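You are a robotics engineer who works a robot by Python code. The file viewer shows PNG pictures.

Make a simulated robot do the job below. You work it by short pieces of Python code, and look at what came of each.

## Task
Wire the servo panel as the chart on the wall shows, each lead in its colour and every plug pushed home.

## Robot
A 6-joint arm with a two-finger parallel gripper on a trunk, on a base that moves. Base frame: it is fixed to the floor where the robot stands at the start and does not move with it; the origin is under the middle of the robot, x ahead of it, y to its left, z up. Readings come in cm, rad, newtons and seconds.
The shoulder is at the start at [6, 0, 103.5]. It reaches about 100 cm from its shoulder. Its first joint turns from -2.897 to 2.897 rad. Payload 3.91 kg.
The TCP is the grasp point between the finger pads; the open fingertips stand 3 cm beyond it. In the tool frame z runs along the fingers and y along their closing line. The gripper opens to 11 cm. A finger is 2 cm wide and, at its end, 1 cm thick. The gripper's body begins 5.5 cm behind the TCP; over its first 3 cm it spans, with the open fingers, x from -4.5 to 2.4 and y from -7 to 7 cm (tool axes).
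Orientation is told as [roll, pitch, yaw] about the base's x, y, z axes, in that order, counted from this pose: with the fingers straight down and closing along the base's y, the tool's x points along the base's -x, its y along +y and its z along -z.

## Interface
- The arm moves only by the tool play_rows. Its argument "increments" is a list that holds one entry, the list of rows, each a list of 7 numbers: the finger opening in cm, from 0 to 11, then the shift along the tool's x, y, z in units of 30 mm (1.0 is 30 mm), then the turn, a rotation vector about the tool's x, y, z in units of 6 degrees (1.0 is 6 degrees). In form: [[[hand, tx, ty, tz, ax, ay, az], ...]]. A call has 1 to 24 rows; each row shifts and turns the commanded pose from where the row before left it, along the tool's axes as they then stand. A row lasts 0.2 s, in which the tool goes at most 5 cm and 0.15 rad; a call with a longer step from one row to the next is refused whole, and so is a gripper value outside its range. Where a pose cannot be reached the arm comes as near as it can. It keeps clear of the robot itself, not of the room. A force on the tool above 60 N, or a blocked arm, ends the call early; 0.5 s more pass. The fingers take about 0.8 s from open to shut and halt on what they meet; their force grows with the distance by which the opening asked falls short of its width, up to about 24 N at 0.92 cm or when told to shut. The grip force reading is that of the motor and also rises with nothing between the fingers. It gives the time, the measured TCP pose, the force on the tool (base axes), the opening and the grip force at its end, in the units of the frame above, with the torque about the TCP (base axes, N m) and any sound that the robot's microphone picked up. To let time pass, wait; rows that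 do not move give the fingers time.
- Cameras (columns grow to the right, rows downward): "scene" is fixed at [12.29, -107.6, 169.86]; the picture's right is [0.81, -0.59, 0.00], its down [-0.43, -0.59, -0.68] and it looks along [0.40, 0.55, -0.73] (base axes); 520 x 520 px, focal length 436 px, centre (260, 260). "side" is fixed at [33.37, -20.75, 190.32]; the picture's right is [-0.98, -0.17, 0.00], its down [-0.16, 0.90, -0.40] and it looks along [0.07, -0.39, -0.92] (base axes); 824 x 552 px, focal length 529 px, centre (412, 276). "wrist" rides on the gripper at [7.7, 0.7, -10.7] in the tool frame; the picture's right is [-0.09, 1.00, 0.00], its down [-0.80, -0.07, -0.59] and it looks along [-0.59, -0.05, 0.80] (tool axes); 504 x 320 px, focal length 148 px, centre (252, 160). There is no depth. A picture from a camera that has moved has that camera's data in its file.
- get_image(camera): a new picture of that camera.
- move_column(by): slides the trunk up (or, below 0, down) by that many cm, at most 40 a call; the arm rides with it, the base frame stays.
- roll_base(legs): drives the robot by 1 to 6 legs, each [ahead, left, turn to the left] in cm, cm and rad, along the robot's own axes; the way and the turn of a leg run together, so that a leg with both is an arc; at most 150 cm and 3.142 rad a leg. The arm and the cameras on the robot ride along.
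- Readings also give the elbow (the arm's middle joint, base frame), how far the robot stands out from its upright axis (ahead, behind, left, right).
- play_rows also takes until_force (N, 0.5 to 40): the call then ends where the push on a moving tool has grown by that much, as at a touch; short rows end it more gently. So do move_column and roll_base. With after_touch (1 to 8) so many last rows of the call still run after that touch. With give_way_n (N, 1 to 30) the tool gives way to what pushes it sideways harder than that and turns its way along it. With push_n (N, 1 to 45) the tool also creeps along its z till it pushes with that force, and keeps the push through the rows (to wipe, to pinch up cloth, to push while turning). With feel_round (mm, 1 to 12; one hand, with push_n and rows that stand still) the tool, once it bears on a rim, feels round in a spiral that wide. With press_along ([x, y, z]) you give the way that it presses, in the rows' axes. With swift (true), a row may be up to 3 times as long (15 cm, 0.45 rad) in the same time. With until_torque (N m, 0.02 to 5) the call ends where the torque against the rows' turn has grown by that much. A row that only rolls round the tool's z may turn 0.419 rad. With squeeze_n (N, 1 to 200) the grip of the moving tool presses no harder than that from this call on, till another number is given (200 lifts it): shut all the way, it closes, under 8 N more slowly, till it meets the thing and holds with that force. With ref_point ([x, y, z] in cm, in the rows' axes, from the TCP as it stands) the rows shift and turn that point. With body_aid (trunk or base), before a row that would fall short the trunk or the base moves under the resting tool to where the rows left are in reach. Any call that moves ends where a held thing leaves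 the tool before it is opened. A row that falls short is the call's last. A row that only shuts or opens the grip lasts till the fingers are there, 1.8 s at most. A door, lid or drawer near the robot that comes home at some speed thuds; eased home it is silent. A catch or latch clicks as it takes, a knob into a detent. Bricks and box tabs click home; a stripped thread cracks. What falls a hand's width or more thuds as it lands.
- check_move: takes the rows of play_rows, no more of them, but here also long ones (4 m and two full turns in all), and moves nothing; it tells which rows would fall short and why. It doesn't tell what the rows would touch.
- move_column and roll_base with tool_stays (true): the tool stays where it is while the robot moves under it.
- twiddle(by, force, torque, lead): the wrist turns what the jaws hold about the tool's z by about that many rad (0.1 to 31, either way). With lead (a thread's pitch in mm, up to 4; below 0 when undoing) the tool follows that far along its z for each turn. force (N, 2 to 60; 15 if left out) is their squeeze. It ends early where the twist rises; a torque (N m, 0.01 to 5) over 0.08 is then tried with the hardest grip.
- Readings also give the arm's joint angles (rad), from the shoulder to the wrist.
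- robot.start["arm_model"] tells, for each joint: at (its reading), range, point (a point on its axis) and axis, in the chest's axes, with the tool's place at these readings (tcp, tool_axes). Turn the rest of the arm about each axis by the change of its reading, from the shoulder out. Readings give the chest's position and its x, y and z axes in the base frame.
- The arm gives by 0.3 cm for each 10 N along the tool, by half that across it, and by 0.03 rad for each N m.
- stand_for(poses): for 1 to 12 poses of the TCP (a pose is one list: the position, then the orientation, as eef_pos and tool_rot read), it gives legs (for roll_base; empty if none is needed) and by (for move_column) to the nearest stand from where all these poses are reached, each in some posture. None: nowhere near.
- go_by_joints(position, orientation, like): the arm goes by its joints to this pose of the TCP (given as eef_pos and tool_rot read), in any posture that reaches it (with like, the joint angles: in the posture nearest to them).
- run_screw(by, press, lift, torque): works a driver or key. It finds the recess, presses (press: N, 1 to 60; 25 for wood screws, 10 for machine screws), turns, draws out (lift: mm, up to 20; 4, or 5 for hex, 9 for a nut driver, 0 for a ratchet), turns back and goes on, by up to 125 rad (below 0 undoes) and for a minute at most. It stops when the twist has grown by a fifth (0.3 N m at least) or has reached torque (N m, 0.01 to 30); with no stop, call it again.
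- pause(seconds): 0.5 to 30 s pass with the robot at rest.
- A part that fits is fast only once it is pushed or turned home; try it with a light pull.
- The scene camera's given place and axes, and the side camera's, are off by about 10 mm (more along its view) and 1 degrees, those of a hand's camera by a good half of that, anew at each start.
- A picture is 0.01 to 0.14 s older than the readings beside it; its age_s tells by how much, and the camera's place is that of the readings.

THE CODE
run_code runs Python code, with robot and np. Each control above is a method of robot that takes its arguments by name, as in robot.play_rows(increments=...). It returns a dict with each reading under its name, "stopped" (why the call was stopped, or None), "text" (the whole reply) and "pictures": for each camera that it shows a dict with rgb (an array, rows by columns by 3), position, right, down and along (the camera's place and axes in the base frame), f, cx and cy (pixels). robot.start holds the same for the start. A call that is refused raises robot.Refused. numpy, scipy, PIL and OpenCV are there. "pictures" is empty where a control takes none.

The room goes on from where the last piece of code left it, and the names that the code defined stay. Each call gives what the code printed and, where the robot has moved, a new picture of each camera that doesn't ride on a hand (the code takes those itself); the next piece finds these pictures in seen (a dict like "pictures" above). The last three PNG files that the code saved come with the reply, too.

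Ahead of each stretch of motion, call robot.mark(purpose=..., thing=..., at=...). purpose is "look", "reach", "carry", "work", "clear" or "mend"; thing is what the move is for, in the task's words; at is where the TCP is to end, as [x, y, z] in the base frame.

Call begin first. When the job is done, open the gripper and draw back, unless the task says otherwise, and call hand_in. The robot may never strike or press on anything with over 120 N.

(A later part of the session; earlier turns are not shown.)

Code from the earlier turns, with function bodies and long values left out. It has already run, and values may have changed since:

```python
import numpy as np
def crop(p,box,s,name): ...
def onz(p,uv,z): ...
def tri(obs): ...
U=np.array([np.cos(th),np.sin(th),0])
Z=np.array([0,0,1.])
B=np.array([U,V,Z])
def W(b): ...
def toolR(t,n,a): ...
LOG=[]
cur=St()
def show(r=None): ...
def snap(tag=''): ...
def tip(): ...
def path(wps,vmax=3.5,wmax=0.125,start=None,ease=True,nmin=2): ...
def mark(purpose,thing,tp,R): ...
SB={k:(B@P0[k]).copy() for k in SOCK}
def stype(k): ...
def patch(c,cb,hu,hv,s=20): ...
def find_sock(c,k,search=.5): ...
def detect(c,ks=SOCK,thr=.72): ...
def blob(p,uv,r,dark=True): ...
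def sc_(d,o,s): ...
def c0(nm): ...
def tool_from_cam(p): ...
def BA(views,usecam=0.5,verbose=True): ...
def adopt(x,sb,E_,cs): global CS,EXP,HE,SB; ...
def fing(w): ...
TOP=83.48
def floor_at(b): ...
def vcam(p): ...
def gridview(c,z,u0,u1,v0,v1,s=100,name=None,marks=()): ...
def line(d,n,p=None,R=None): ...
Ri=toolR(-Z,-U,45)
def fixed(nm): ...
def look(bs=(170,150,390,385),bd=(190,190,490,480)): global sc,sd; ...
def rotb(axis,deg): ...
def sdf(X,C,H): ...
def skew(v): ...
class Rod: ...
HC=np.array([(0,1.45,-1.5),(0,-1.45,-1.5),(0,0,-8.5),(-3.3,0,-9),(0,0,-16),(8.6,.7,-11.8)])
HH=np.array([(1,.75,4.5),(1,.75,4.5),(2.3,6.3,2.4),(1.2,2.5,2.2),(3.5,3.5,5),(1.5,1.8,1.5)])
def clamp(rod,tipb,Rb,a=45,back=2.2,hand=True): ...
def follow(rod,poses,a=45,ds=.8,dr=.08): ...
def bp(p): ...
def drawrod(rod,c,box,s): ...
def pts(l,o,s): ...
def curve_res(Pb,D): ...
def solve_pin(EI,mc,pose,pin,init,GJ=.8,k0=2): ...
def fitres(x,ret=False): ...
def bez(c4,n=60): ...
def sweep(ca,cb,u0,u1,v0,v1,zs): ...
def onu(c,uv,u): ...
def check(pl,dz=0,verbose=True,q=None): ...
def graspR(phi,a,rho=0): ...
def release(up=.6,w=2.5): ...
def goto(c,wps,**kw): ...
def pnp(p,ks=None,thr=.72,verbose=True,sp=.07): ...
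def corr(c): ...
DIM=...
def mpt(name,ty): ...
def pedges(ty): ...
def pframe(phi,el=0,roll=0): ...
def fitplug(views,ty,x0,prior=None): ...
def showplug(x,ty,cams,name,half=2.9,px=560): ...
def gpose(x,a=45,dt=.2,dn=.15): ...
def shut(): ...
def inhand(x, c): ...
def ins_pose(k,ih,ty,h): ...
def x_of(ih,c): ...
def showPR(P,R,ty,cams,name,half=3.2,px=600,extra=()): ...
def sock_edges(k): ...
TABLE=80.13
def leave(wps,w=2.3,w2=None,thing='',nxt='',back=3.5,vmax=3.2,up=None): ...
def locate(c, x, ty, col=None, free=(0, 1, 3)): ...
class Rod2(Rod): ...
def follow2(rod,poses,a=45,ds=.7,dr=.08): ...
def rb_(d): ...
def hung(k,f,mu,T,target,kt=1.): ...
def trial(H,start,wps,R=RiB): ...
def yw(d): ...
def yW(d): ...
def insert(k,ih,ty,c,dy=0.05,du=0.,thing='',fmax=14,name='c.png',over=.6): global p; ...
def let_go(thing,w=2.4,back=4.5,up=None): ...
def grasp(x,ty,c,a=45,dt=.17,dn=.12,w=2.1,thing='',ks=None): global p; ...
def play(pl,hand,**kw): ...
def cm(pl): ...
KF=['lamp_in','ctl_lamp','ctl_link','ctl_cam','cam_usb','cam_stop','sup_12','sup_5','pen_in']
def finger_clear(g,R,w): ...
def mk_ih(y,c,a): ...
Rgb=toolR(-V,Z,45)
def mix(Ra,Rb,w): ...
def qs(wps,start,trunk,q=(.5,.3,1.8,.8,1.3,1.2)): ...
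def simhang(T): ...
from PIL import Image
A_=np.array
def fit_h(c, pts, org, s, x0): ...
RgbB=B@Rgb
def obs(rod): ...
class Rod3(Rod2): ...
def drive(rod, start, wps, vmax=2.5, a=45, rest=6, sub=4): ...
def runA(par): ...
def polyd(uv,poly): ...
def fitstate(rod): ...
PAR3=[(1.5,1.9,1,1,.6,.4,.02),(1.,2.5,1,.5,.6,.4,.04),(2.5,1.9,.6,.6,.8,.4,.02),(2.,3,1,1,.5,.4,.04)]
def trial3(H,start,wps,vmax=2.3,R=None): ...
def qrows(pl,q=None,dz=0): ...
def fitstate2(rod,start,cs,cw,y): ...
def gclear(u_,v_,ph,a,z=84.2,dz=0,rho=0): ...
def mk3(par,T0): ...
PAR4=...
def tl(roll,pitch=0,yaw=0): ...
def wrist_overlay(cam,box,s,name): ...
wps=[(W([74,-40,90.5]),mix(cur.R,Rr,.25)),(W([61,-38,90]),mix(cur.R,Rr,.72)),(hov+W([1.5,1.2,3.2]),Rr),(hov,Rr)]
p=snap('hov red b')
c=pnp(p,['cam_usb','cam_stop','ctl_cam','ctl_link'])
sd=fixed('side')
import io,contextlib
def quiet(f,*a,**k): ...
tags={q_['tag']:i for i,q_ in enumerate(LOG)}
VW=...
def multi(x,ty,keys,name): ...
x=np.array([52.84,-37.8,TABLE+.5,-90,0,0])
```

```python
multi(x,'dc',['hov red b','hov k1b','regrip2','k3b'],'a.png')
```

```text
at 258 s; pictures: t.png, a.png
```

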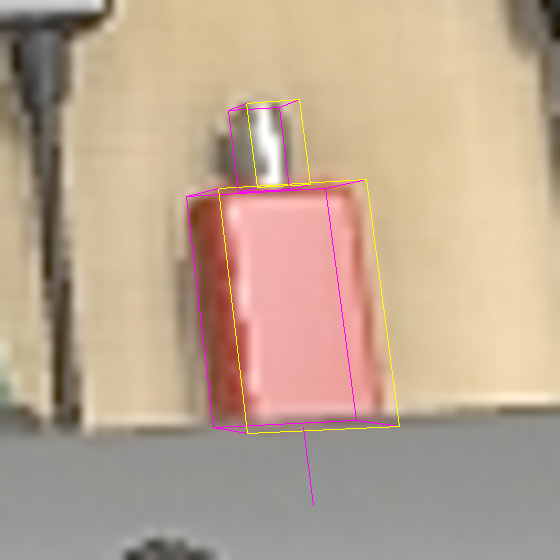

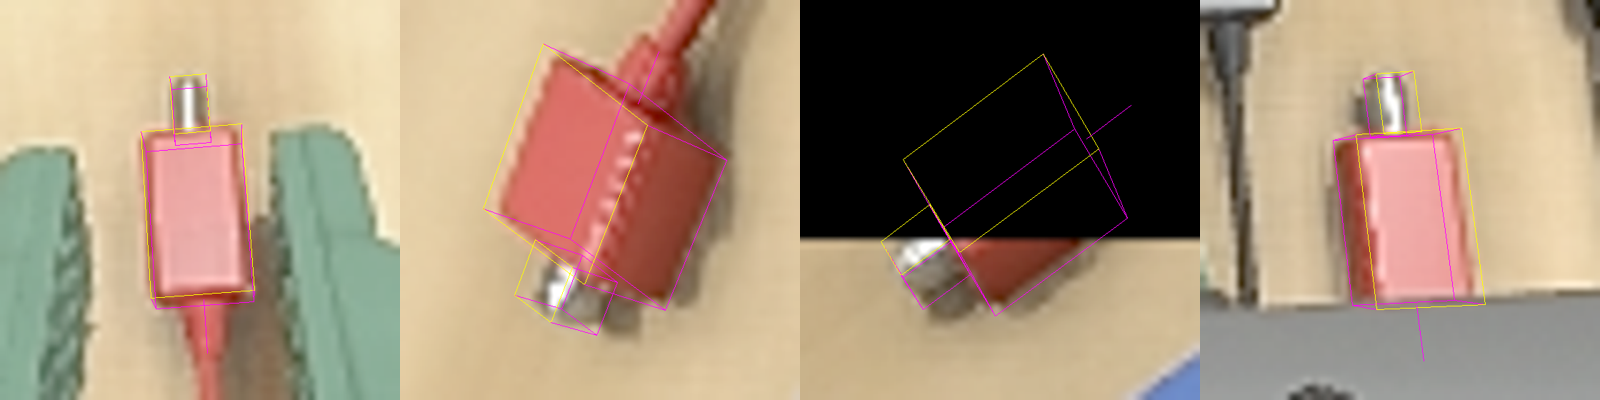

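```python
DIM['usb']=(2.45,1.6,.86,.85,1.2,.45)
TH='red lead'
x=np.array([52.83,-37.8,TABLE+.5,-90,0,0])
ih,c=grasp(x,'dc',c,a=45,dt=.17,dn=.12,w=2.2,thing=TH,ks=['cam_usb','cam_stop','ctl_cam','ctl_link'])
showPR(*x_of(ih,c),'dc',[c],'c.png')
w1=[(W([53,-37,83.8]),Rgb),(W([53.2,-30,91.5]),mix(Rgb,Ri,.12)),(W([53.6,-28,104.3]),mix(Rgb,Ri,.2)),(W([62,-30,105.3]),mix(Rgb,Ri,.55)),(W([70,-32,105.0]),Ri)]
pl=path(w1,vmax=2.6);check(pl);qs(w1,(tip(),cur.R),cur.ch[2],q=cur.q);print(cm(pl))
H3=[]
for par in [PAR3[0],PAR3[1],PAR4[2],PAR4[4]]:
    T0=(A_([52.85,-37.95,80.75]),RgbB);rod=mk3(par,T0);lo=[]
    st_=rod.step
    def stp(*a,**k):
        st_(*a,**k);lo.append(rod.X[-1].copy())
    rod.step=stp;drive(rod,T0,[(B@a,B@R) for a,R in w1],2.6);del rod.step;lo=np.array(lo)
    print(obs(rod).round(1),'min nose z beyond u=55:',lo[lo[:,0]>55][:,2].min().round(1));H3.append(rod)
```

```text
{'n': 3.0, 'wall': 32.6, 'switch': 34.2, 'floor': 3.4, 'lim': 0.58, 'j6': (1.18, 1.21), 'dq': 0.02, 'err': 0.01} qend [ 0.27  0.2   2.07 -0.86  1.18 -0.96]
t 260.5 tip [ 52.92 -37.97  80.82] F [ 0.04 -0.09  0.9 ] T [-0.04 -0.04  0.  ] w 1.4 24.2 q [ 0.27  0.2   2.07 -0.86  1.18 -0.96] ch 77.4 stop None
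pnp {'cam_usb': 0.02} corr [ 0.01 -0.01  0.03] tip [ 52.91 -37.91  80.78]
in hand t,n -0.10677772539714507 -0.14696984213326134
{'n': 26.0, 'wall': 25.3, 'switch': 23.5, 'floor': 4.7, 'lim': 0.16, 'j6': (0.98, 1.84), 'dq': 0.09, 'err': 0.0} qend [ 0.54  0.04  1.34  0.11  0.98 -0.15]
trunk 77.35 J2min 0.01 J4max 2.04 J6 0.98 1.84 dq 0.12 end [ 0.54  0.04  1.34  0.11  0.98 -0.15]
every row is in reach
[ 74.3 -31.4  87.1 -63.4] min nose z beyond u=55: 80.2
[ 74.2 -31.8  86.8 -66.4] min nose z beyond u=55: 80.2
[ 72.9 -32.   86.8 -69.7] min nose z beyond u=55: 80.4
[ 72.1 -31.5  86.6 -58.4] min nose z beyond u=55: 80.4
at 261 s; pictures: scene, side, c.png
```

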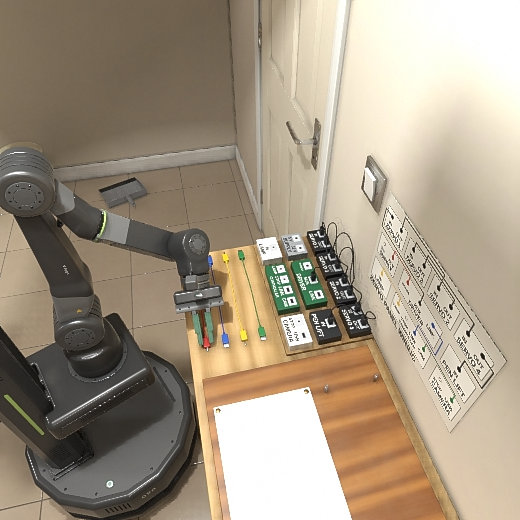

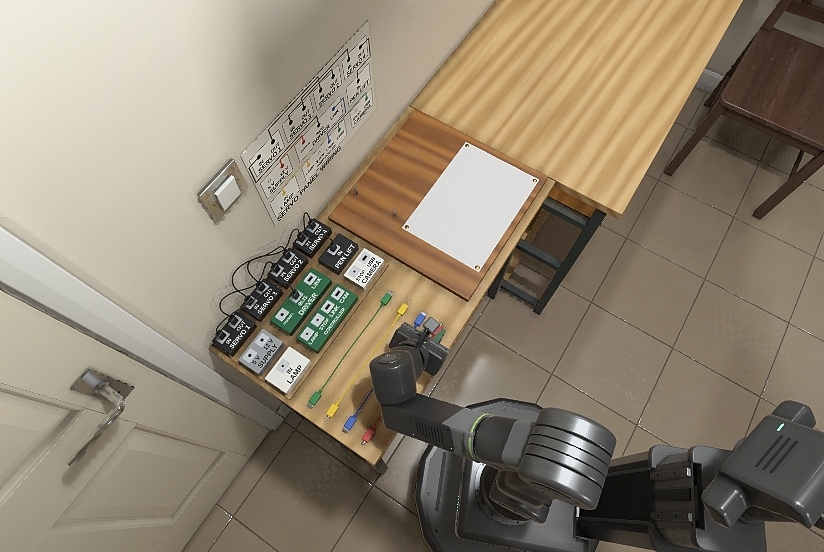

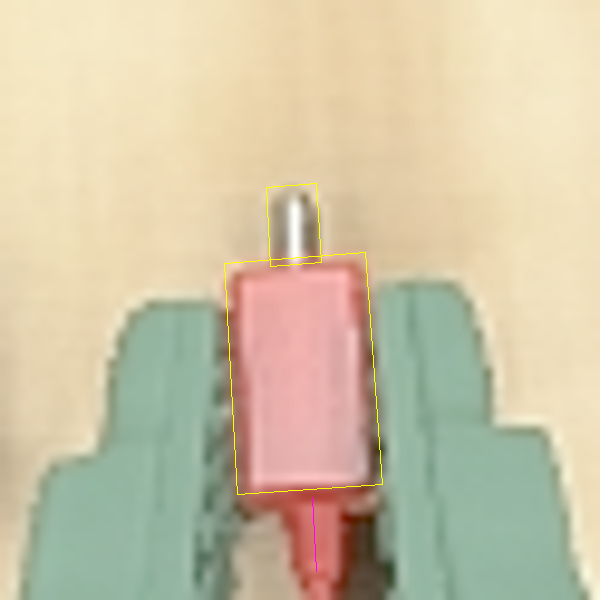

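```python
DIM['dc']=(2.5,1.4,1.0,.9,.55,.55);DIM['jack']=(2.5,1.4,1.0,1.35,.35,.35)
w1=[(W([52.9,-37,83.8]),Rgb),(W([52.7,-30,91.5]),mix(Rgb,Ri,.08)),(W([52.7,-28,103]),mix(Rgb,Ri,.14)),(W([55,-28.5,106.3]),mix(Rgb,Ri,.26)),(W([62.5,-30.3,105.9]),mix(Rgb,Ri,.58)),(W([69.8,-32,105.0]),Ri)]
pl=path(w1,vmax=2.6);check(pl);qs(w1,(tip(),cur.R),cur.ch[2],q=cur.q);print(cm(pl))
def simlift(T0,w1,umin,vmax=2.6):
    H=[]
    for par in [PAR3[0],PAR3[1],PAR4[2],PAR4[4]]:
        rod=mk3(par,T0);lo=[];st_=rod.step
        def stp(*a,**k):
            st_(*a,**k);lo.append(rod.X[-1].copy())
        rod.step=stp;drive(rod,T0,[(B@a,B@R) for a,R in w1],vmax);del rod.step;lo=np.array(lo)
        print(obs(rod).round(1),'min nose z beyond:',lo[lo[:,0]>umin][:,2].min().round(1));H.append(rod)
    return H
H3=simlift((A_([52.85,-37.95,80.75]),RgbB),w1,56.3)
```

```text
{'n': 26.0, 'wall': 25.5, 'switch': 23.7, 'floor': 4.7, 'lim': 0.15, 'j6': (0.98, 1.86), 'dq': 0.1, 'err': 0.0} qend [ 0.54  0.04  1.35  0.11  0.98 -0.15]
trunk 77.35 J2min 0.01 J4max 2.04 J6 0.98 1.86 dq 0.10 end [ 0.54  0.04  1.35  0.11  0.98 -0.15]
every row is in reach
[ 74.1 -31.4  87.1 -66.4] min nose z beyond: 81.4
[ 73.9 -31.7  86.8 -71.3] min nose z beyond: 80.9
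[ 72.7 -32.1  86.8 -73. ] min nose z beyond: 82.7
[ 71.9 -31.5  86.6 -60.7] min nose z beyond: 82.7
at 261 s; pictures: scene, side
```

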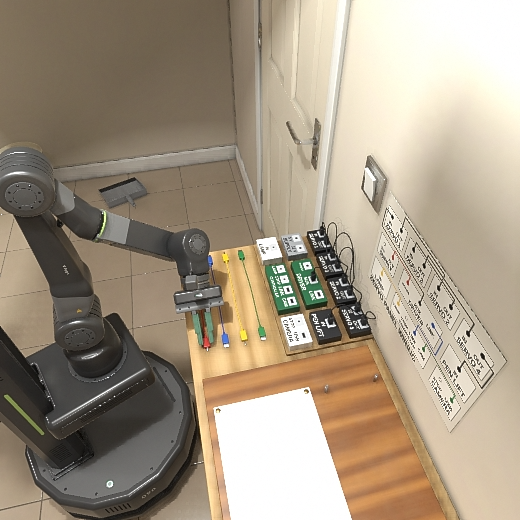

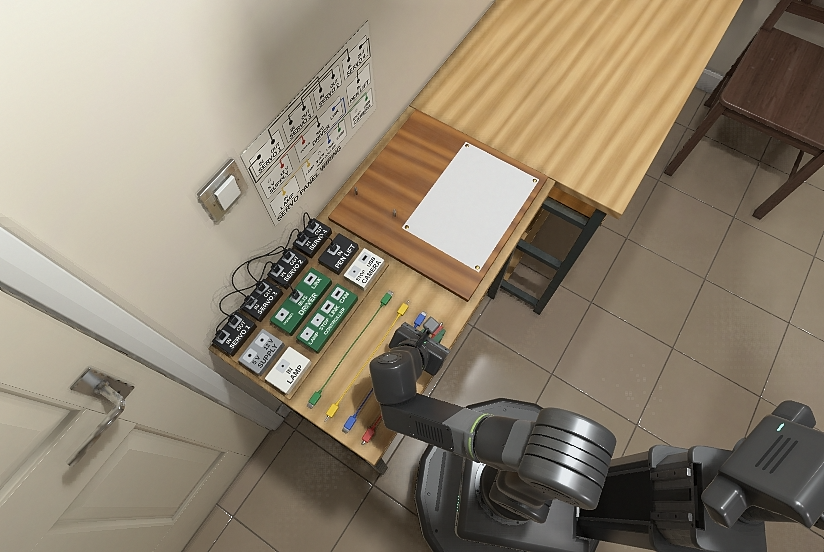

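```python
g,Rs_=ins_pose('sup_12',ih,'dc',1.15); mark('carry',TH,g,Rs_);print(B@g)
w1[-1]=(W([70.0,-32,104.7]),Ri)
for vm in (2.7,2.8,2.9,3.0,3.1):
    pl=path(w1,vmax=vm)
    if len(pl)<=24: break
check(pl);r=play(pl,0);show()
p=snap('hang red');c=pnp(p,['lamp_in','ctl_lamp','cam_usb','cam_stop','sup_12','sup_5','drv_pow']);sc=fixed('scene'); sd=fixed('side')
crop(sc,(180,200,340,360),6,'a.png');Image.fromarray(p['rgb']).resize((1512,960),Image.LANCZOS).save('c.png')
```

```text
[ 82.34 -15.06  86.67]
{'n': 25.0, 'wall': 25.3, 'switch': 23.5, 'floor': 4.9, 'lim': 0.15, 'j6': (0.97, 1.86), 'dq': 0.09, 'err': 0.0} qend [ 0.54  0.04  1.35  0.11  0.97 -0.15]
t 266.4 tip [ 69.83 -31.83 104.67] F [-0.53 -0.55  0.9 ] T [ 0.02 -0.03  0.02] w 1.4 23.8 q [ 0.53  0.03  1.36  0.11  0.97 -0.16] ch 77.4 stop None
pnp {'lamp_in': 0.05, 'ctl_lamp': 0.06, 'cam_usb': 0.03, 'cam_stop': 0.01, 'sup_12': 0.03, 'sup_5': 0.09, 'drv_pow': 0.05} corr [0.03 0.02 0.03] tip [ 69.91 -31.85 104.72]
at 267 s; pictures: scene, side, a.png, c.png
```

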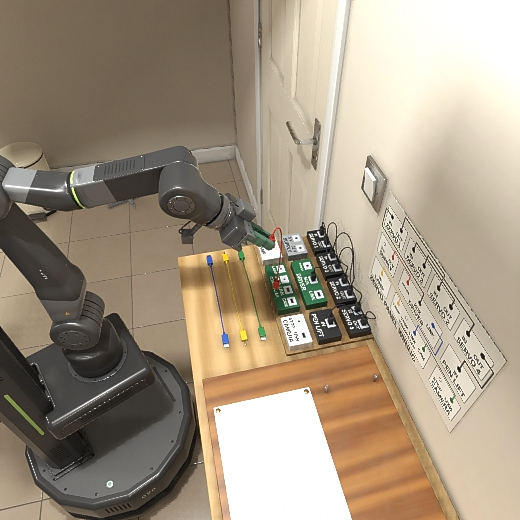

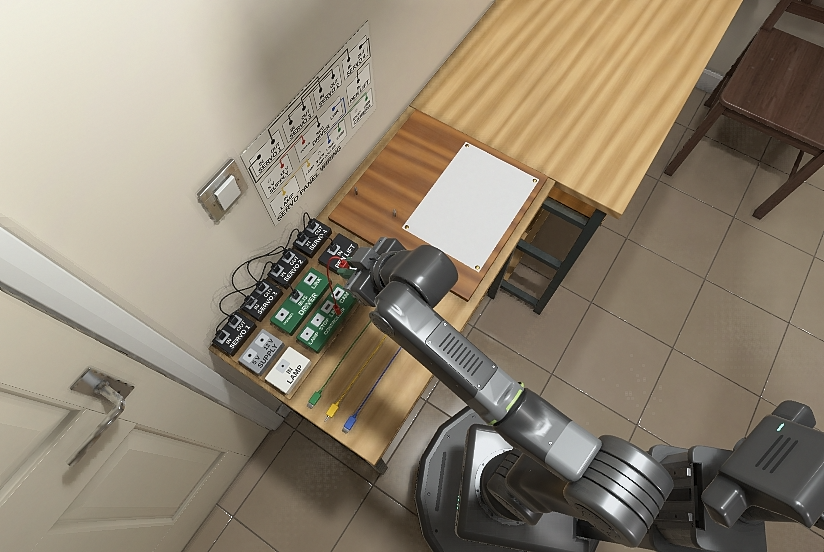

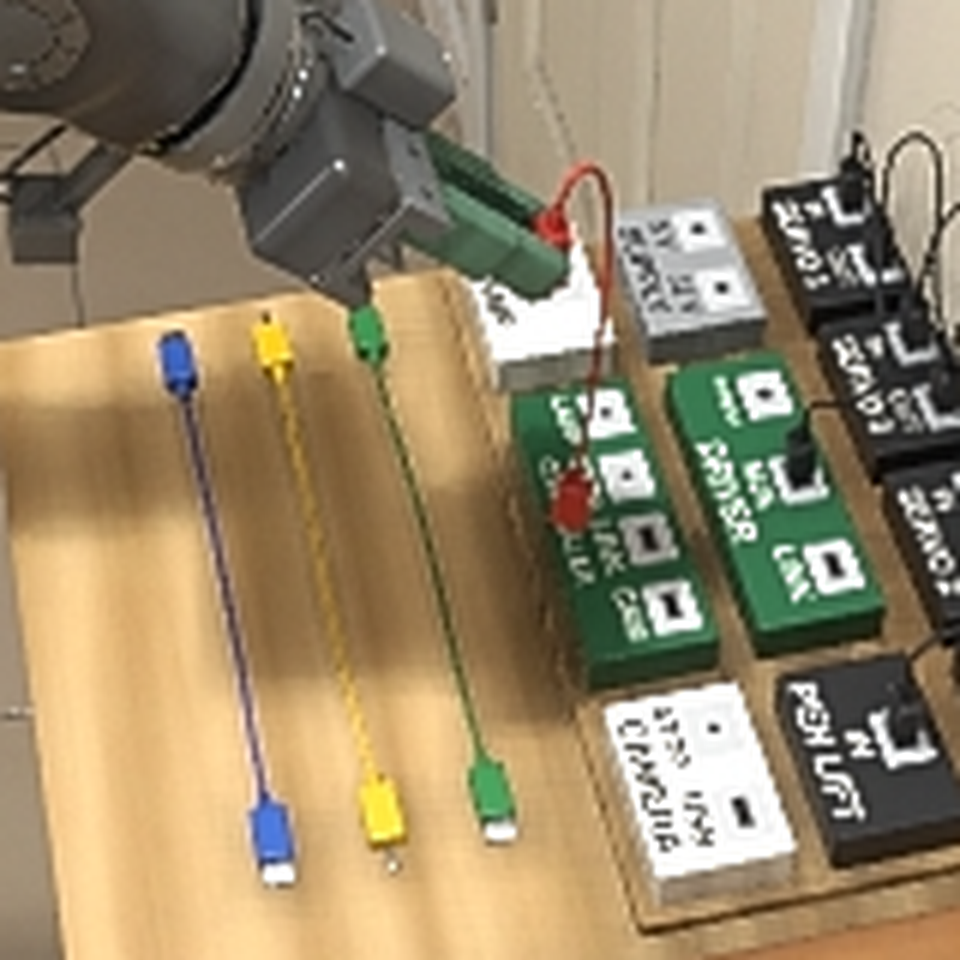

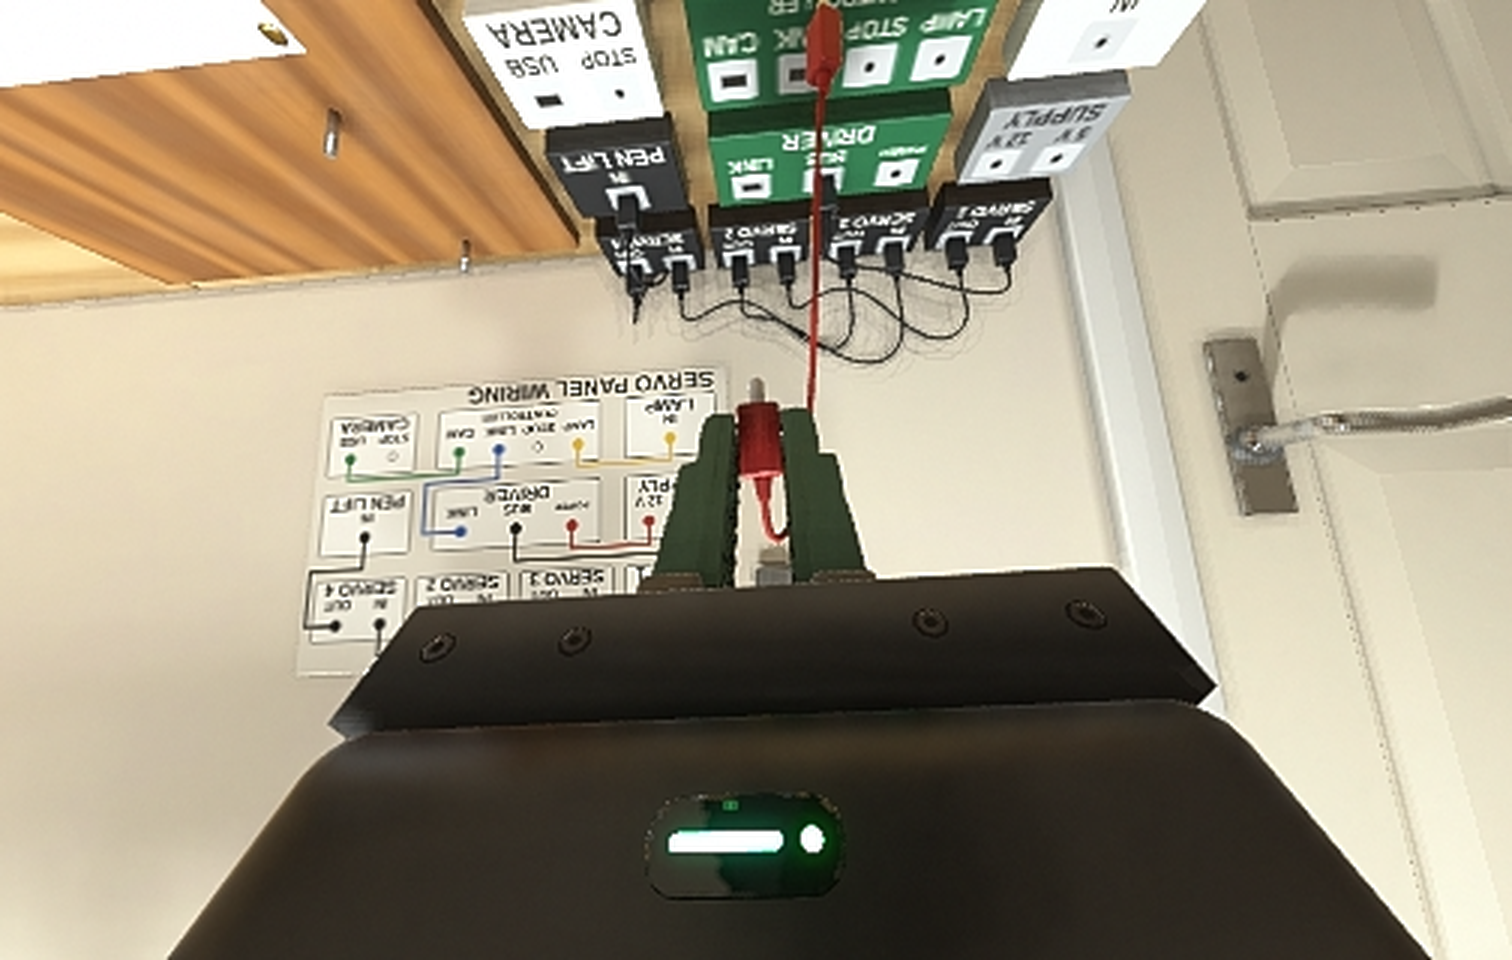

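```python
print(B@tri([(sc,(180+572/6,200+503/6)),(c,(824/3,45/3))]))
p=snap('hang red 2');c=pnp(p,['lamp_in','ctl_lamp','cam_usb','cam_stop','sup_12','sup_5','drv_pow']);sc=fixed('scene'); sd=fixed('side')
crop(c,(245,0,295,44),16,'a.png');crop(sc,(255,220,305,305),10,'b.png');crop(sd,(320,290,355,325),20,'c.png')
```

```text
[ 72.09 -27.94  85.95]
pnp {'lamp_in': 0.05, 'ctl_lamp': 0.08, 'cam_usb': 0.04, 'cam_stop': 0.01, 'sup_12': 0.04, 'sup_5': 0.03, 'drv_pow': 0.05} corr [0.02 0.02 0.03] tip [ 69.89 -31.85 104.71]
at 269 s; pictures: a.png, b.png, c.png
```

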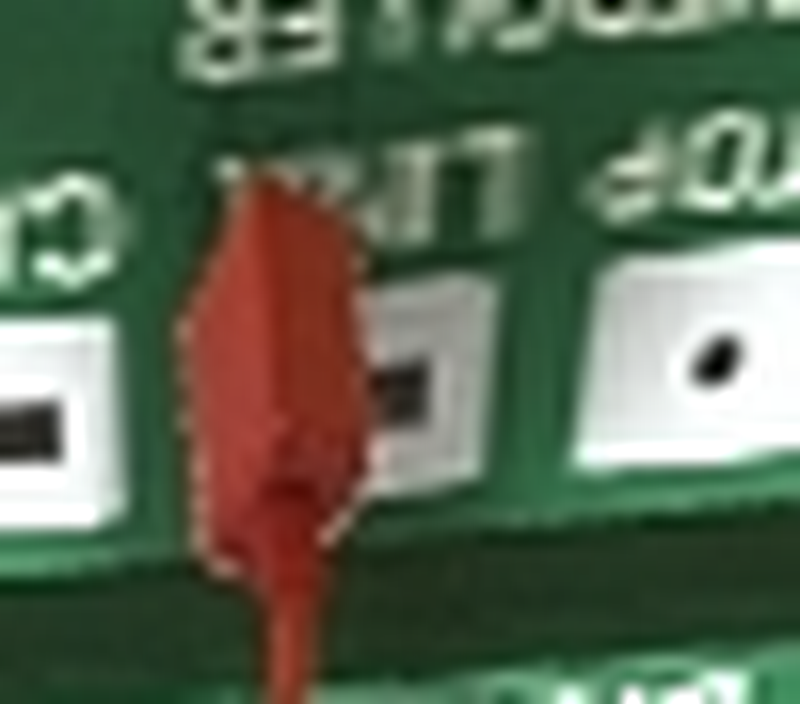

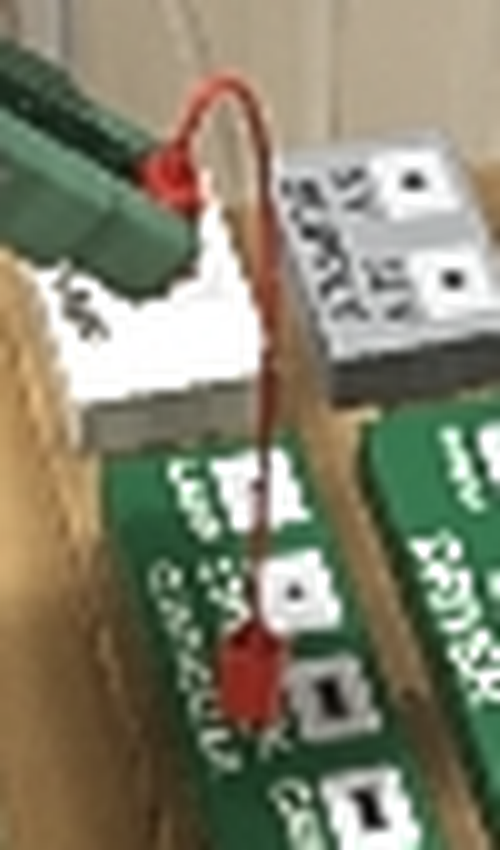

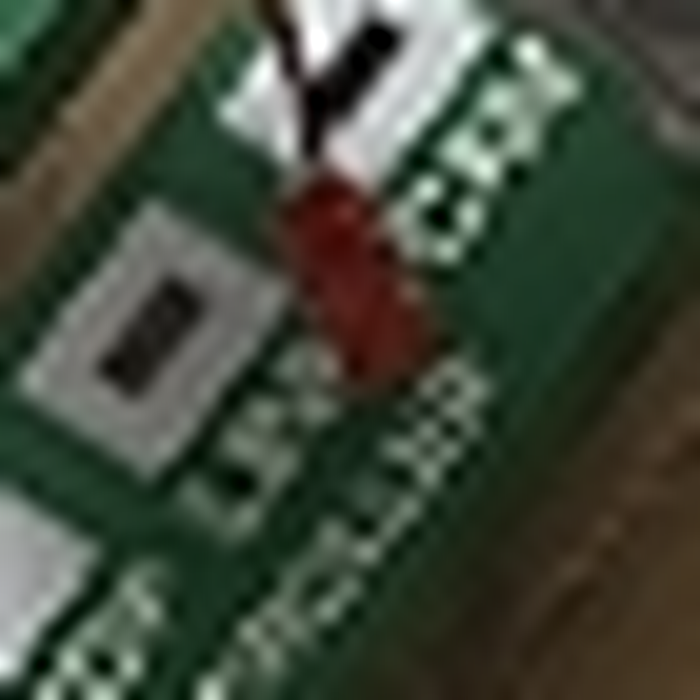

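```python
wps=[(W([71.3,-30.6,102.6]),Ri),(W([76.3,-23.6,97.2]),Ri),(W([81,-17,90]),Ri),(g,Rs_)]
pl=path(wps,vmax=2.0);check(pl);r=play(pl,0);show()
p=snap('pre sup_12');c=pnp(p,['sup_12','sup_5','drv_pow','lamp_in','ctl_lamp'],thr=.6)
showPR(*x_of(ih,c),'dc',[c],'c.png',extra=sock_edges('sup_12'))
sc=fixed('scene'); sd=fixed('side');crop(sc,(240,210,370,340),7,'a.png');Image.fromarray(p['rgb']).resize((1512,960),Image.LANCZOS).save('b.png')
```

```text
{'n': 16.0, 'wall': 13.0, 'switch': 17.3, 'floor': 7.5, 'lim': 1.06, 'j6': (0.45, 0.95), 'dq': 0.06, 'err': 0.0} qend [ 0.14  0.4   1.57 -0.45  0.45  0.6 ]
t 272.2 tip [ 82.42 -14.99  86.79] F [-0.7   0.36 -0.6 ] T [ 0.03 -0.03 -0.01] w 1.4 24.7 q [ 0.13  0.39  1.56 -0.45  0.46  0.6 ] ch 77.4 stop None
pnp {'sup_12': 0.22, 'sup_5': 0.09, 'drv_pow': 0.06, 'lamp_in': 0.02, 'ctl_lamp': 0.05} corr [-0.01 -0.02 -0.01] tip [ 82.49 -15.01  86.77]
at 272 s; pictures: scene, side, c.png, a.png, b.png
```

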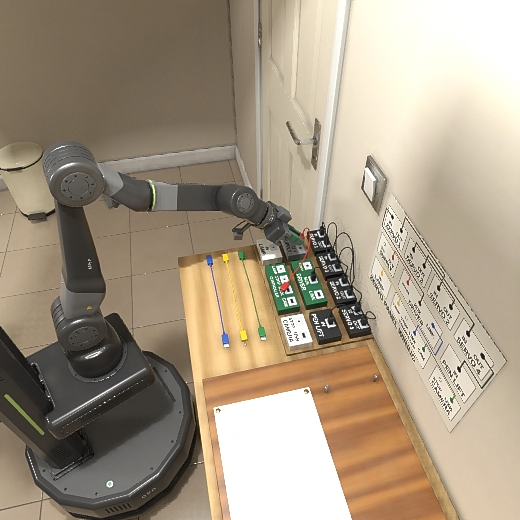

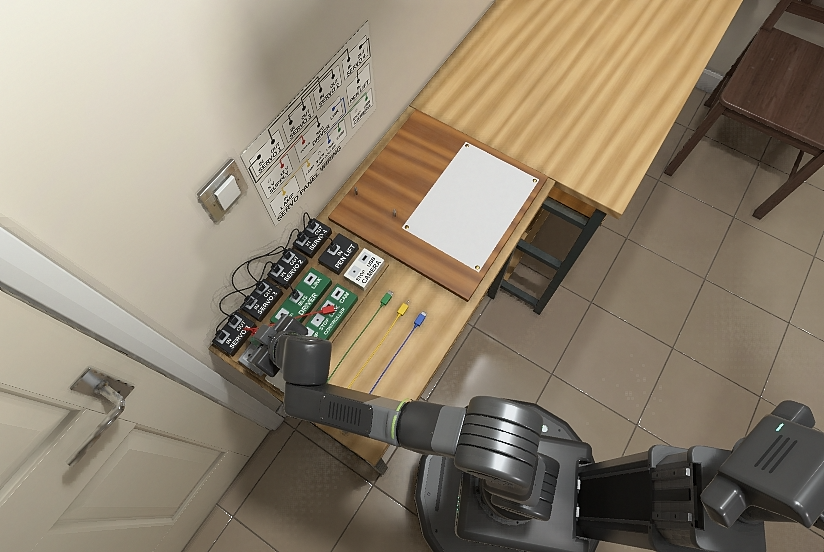

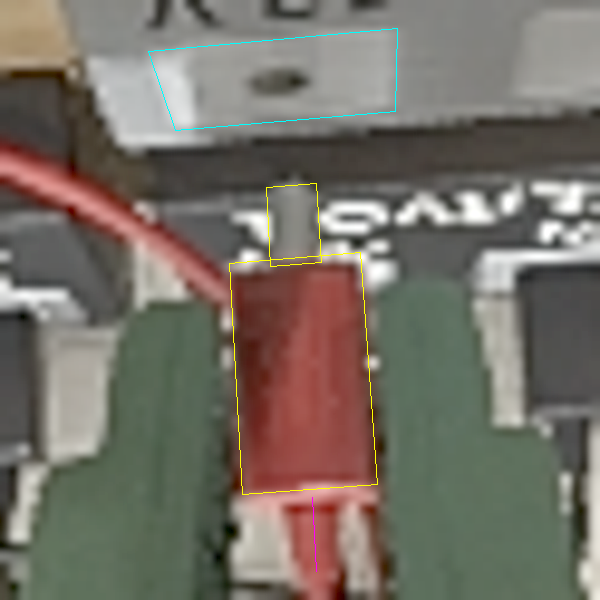

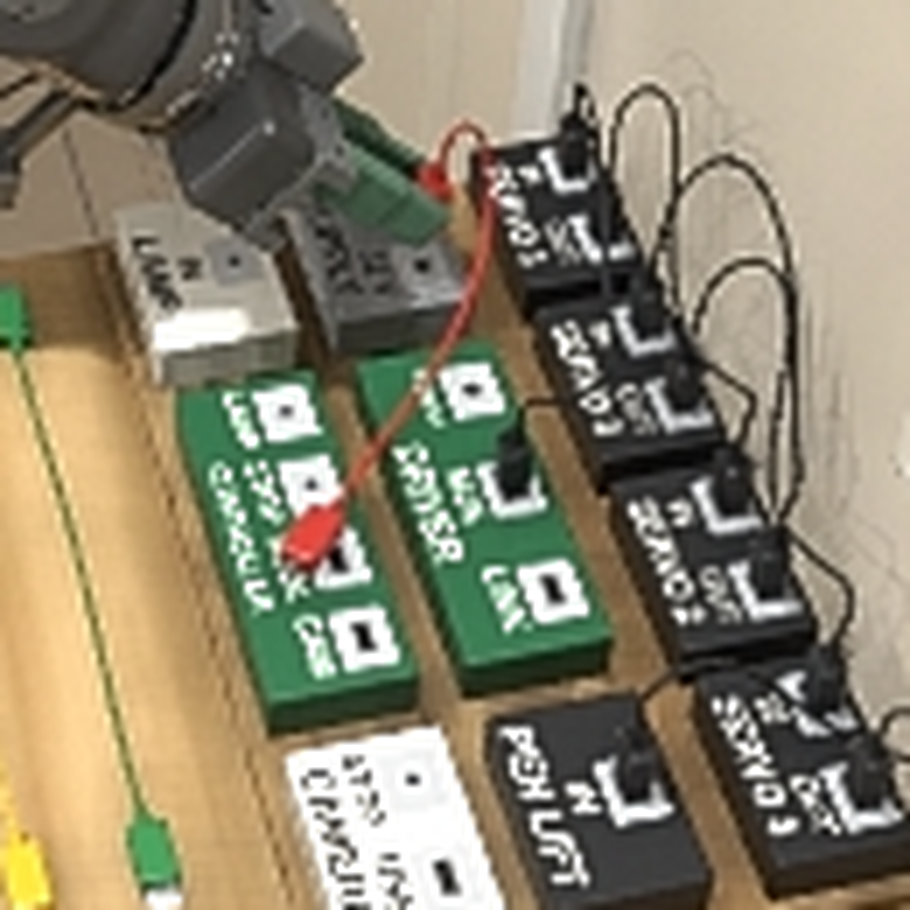

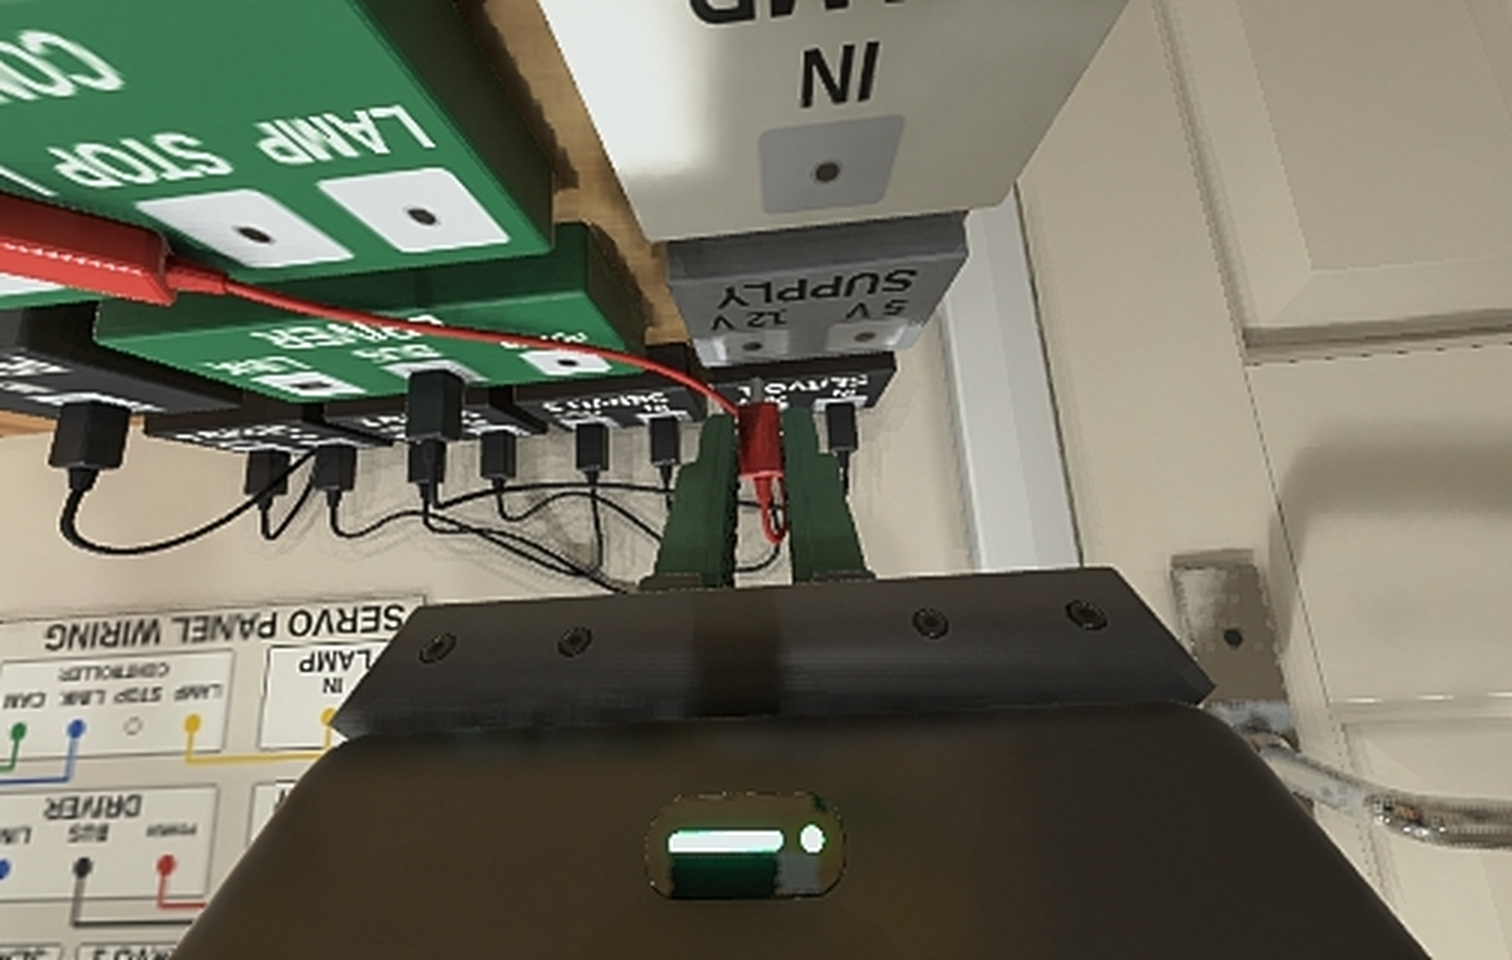

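```python
r=insert('sup_12',ih,'dc',c,thing='red lead plug into SUPPLY 12 V',over=.55,fmax=15)
sc=fixed('scene'); sd=fixed('side');crop(sd,(310,292,346,328),20,'b.png');crop(sc,(268,270,304,306),20,'a.png')
```

```text
offset [-0.15 -0.06 -1.25]
t 275.0 tip [ 82.37 -15.08  84.62] F [-0.25 -1.96 12.7 ] T [-0.04 -0.34 -0.09] w 1.4 24.3 q [ 0.14  0.41  1.62 -0.53  0.37  0.68] ch 77.4 stop None
depth 0.92 of 0.9 heard snap
at 275 s; pictures: scene, side, c.png, b.png, a.png
```

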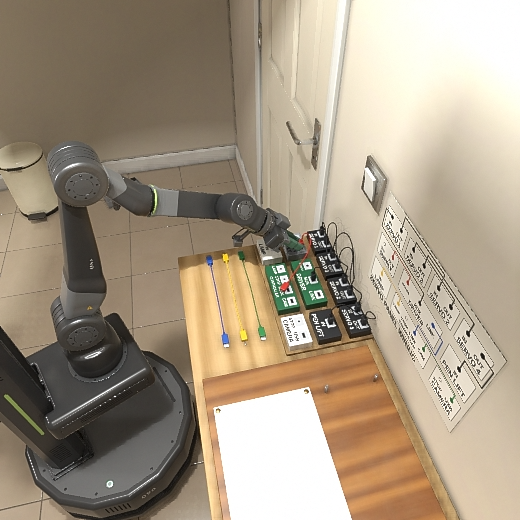

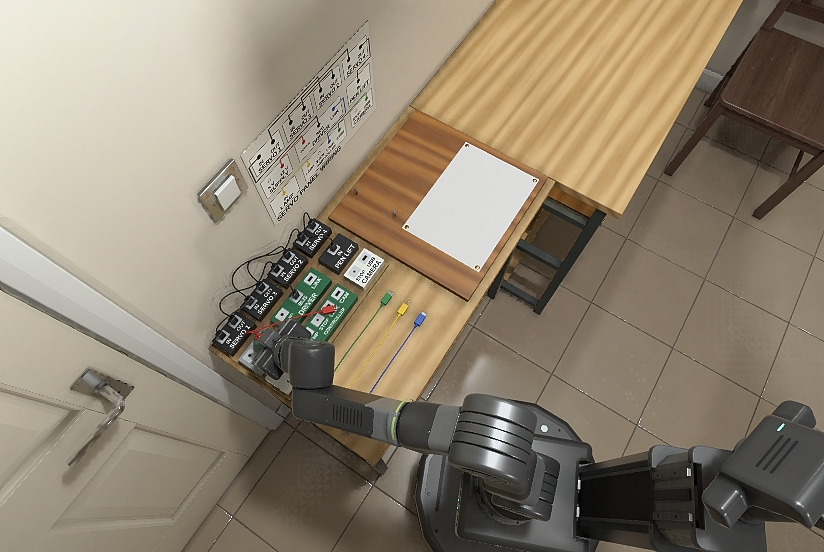

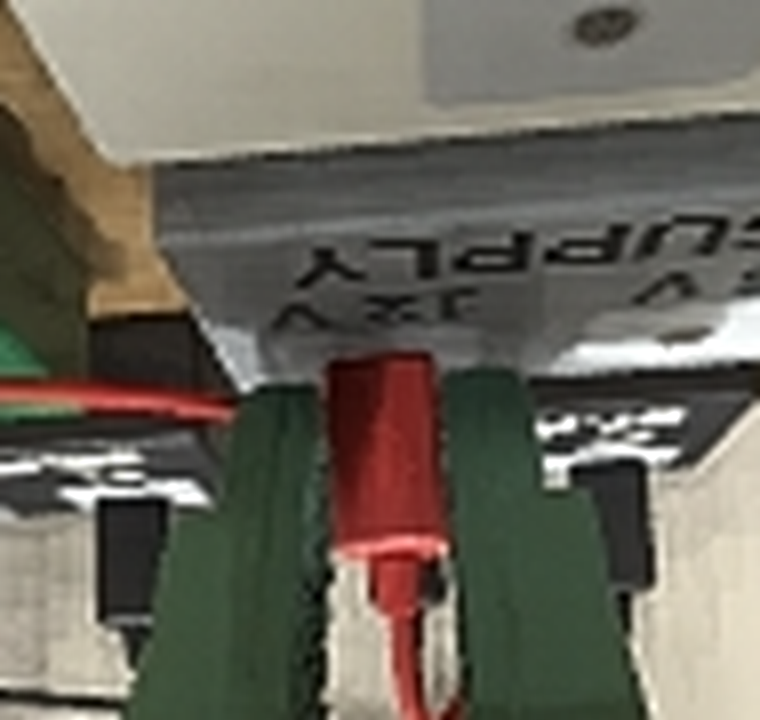

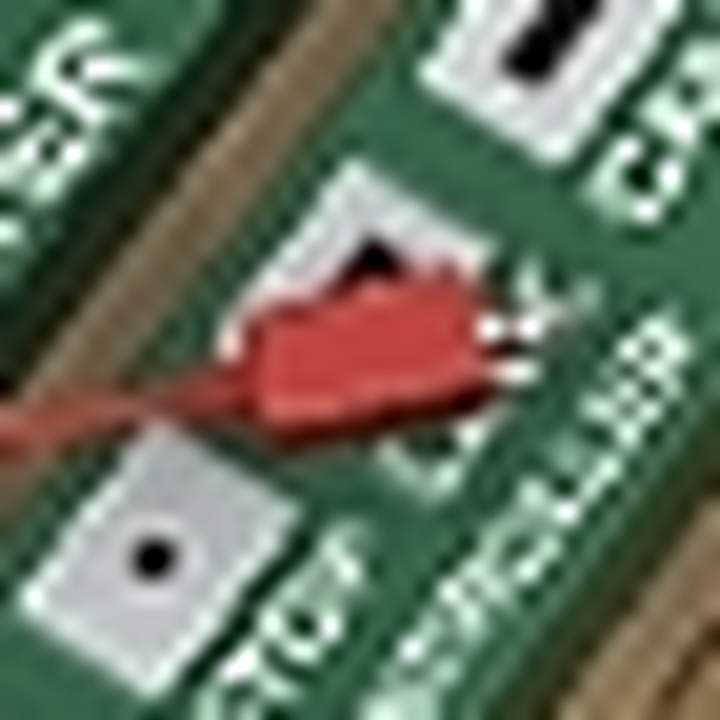

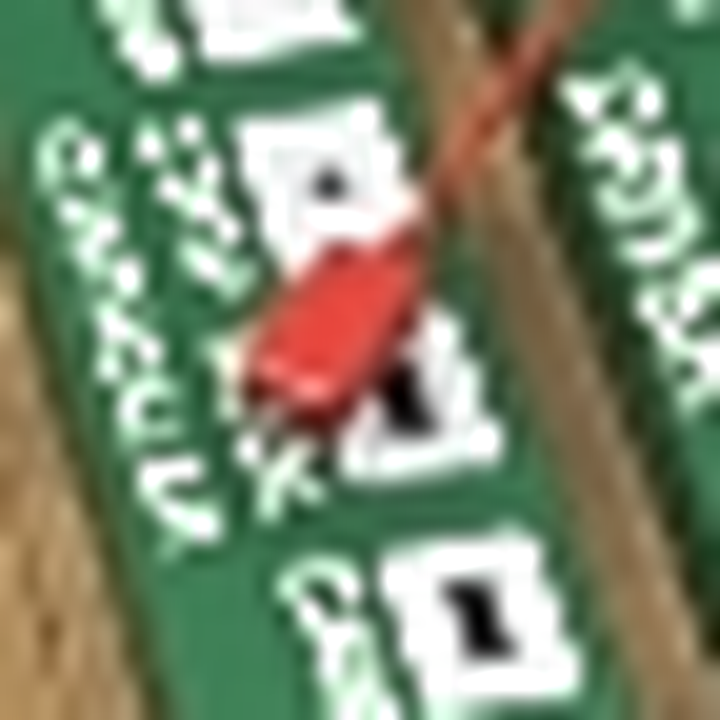

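```python
b0=B@onz(sd,(310+372/20,292+350/20),TOP+1.0);b1=B@onz(sd,(310+490/20,292+318/20),TOP+1.0);print(b0,b1)
x=np.array([b0[0],b0[1],TOP+.5,np.degrees(np.arctan2((b1-b0)[1],-(b1-b0)[0])),0,0]);x=locate(sd,x,'dc',col=(1,-.7,-.3));showplug(x,'dc',[sd,sc],'a.png')
def plug_obs(keys,top=88.3):
    C=np.array([[SB[k][0],SB[k][1],(TOP+86)/2] for k in keys]+[[SB[k][0],SB[k][1],(TOP+top)/2] for k in keys]);H=np.array([[.5,.8,1.26]]*len(keys)+[[.2,.2,(top-TOP)/2]]*len(keys));return C,H
def hand_clear(pl,keys,w=2.4):
    # distance from seated plugs (sampled) to the hand's boxes
    pts=np.array([SB[k]+[a,b,z] for k in keys for a,b,z in [(0,0,4.8),(0,0,4),(0,0,3.2)]+[(a,b,z) for a in(-.5,.5) for b in(-.8,.8) for z in(.5,1.5,2.5)]])@B
    C=HC.copy();H=HH.copy();C[0,1]=w/2+.75;C[1,1]=-(w/2+.75);H[2,1]=7
    return round(float(min(sdf((pts-a)@R,C,H)[0].min() for a,R in pl)),2)
g,Rr=gpose(x,42,.17,.12); hov=g+Z*1.7-pframe(*x[3:])[:,0]*.4
wps=[(W([77,-20.5,91]),mix(cur.R,Rr,.5)),(hov+W([.5,1.2,2.8]),mix(cur.R,Rr,.95)),(hov,Rr)]
t1=tip()-3.5*cur.R[:,2]+Z*.8
pl=path([(t1,cur.R)]+wps,vmax=3.2);check(pl);print(cm(pl),hand_clear(pl[3:]+[(g-3*Rr[:,2],Rr)],['drv_bus','sup_12']))
```

```text
[ 74.4  -27.99  84.48] [ 73.55 -28.97  84.48]
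located [ 74.46 -27.94  83.98 -47.14   0.     0.  ] 39.8
{'n': 17.0, 'wall': 2.1, 'switch': 5.9, 'floor': 5.6, 'lim': -0.03, 'j6': (0.4, 2.04), 'dq': 0.23, 'err': 0.0} qend [ 0.24  0.83  0.87 -0.47  2.02 -0.73]
would fall short: row 15 (row 15: joint 5 at its end (1 is at the shoulder); short by 0.8 cm and 0.087 rad; th 1.68
at 275 s; pictures: scene, side, a.png
```

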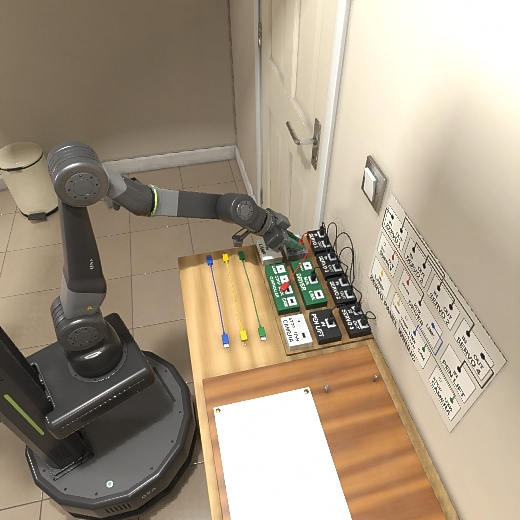

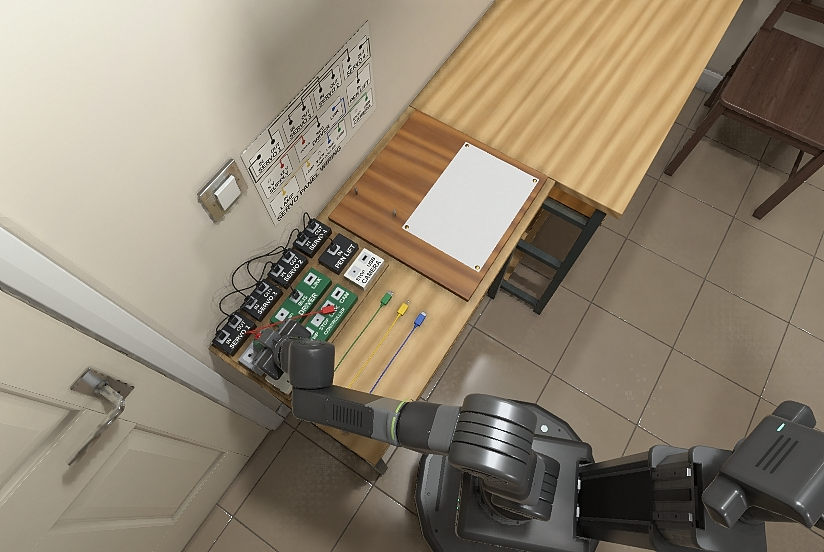

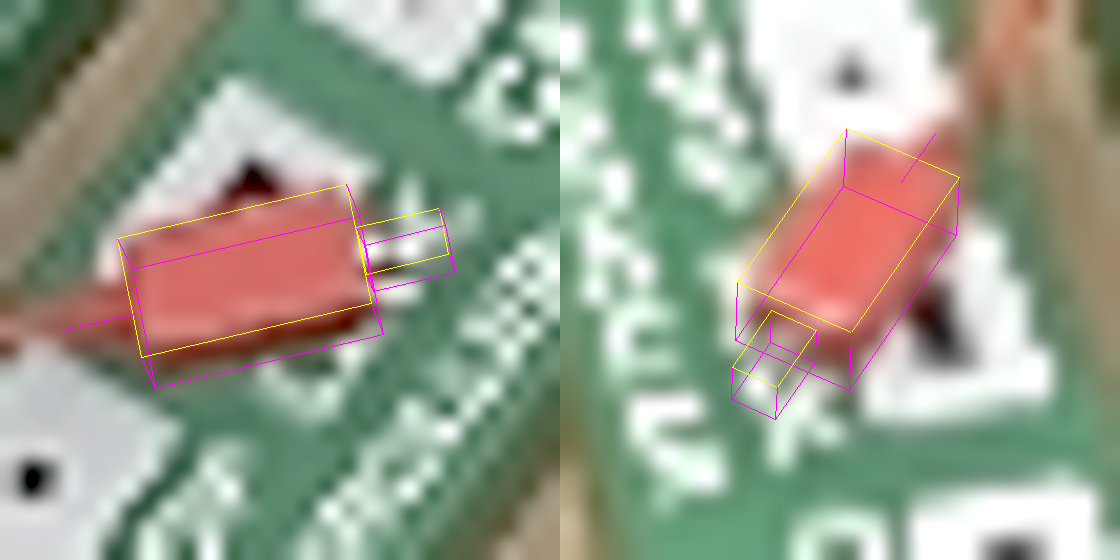

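```python
for a,dph in ((38,-8),(36,-8),(36,0),(34,-6)):
    xg=x.copy();xg[3]+=dph
    g,Rr=gpose(xg,a,.17,.12); hov=g+Z*1.6-pframe(*xg[3:])[:,0]*.3
    wps=[(W([77,-20.5,90.5]),mix(cur.R,Rr,.5)),(hov+W([.4,1.2,2.2]),mix(cur.R,Rr,.92)),(hov,Rr)]
    pl=path([(t1,cur.R)]+wps,vmax=3.2);print(a,dph);i0=check(pl);print('  ',cm(pl),hand_clear(pl[3:]+[(g-3*Rr[:,2],Rr)],['drv_bus','sup_12']))
    Rs_=toolR(-Z,-U,a);qs([(g+Z*2.4,mix(Rr,Rs_,.1)),(W([77.5,-24,90.3]),mix(Rr,Rs_,.55)),(W([81.3,-22,89.3]),mix(Rr,Rs_,.95)),(W([82.3,-21.8,86.7]),Rs_),(W([82.3,-21.8,84.5]),Rs_)],(g,Rr),cur.ch[2],q=i0['q'])
```

```text
38 -8
{'n': 17.0, 'wall': 4.6, 'switch': 7.3, 'floor': 6.1, 'lim': 0.12, 'j6': (0.4, 1.89), 'dq': 0.22, 'err': 0.0} qend [ 0.23  0.77  0.96 -0.47  1.88 -0.82]
   every row is in reach 2.31
trunk 77.37 J2min 0.32 J4max 1.73 J6 0.13 1.83 dq 0.30 end [ 0.3   0.4   1.73 -0.7   0.13  0.76]
36 -8
{'n': 17.0, 'wall': 5.0, 'switch': 7.3, 'floor': 6.5, 'lim': 0.14, 'j6': (0.4, 1.87), 'dq': 0.22, 'err': 0.0} qend [ 0.23  0.75  0.97 -0.45  1.86 -0.82]
   every row is in reach 2.38
trunk 77.37 J2min 0.32 J4max 1.82 J6 -0.01 1.81 dq 0.71 end [ 0.41  0.41  1.82 -1.54 -0.01  1.54]
36 0
{'n': 16.0, 'wall': 3.6, 'switch': 5.5, 'floor': 6.5, 'lim': 0.06, 'j6': (0.4, 1.94), 'dq': 0.23, 'err': 0.0} qend [ 0.25  0.79  0.9  -0.4   1.94 -0.72]
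   every row is in reach 1.98
trunk 77.37 J2min 0.32 J4max 1.82 J6 -0.01 1.89 dq 0.70 end [ 0.41  0.41  1.82 -1.54 -0.01  1.54]
34 -6
{'n': 16.0, 'wall': 5.1, 'switch': 6.7, 'floor': 6.7, 'lim': 0.14, 'j6': (0.4, 1.87), 'dq': 0.24, 'err': 0.0} qend [ 0.24  0.75  0.96 -0.42  1.86 -0.8 ]
   every row is in reach 2.36
trunk 77.37 J2min 0.31 J4max 1.81 J6 0.02 1.81 dq 0.74 end [ 0.35  0.4   1.81 -1.12  0.02  1.15]
at 275 s; pictures: scene, side
```

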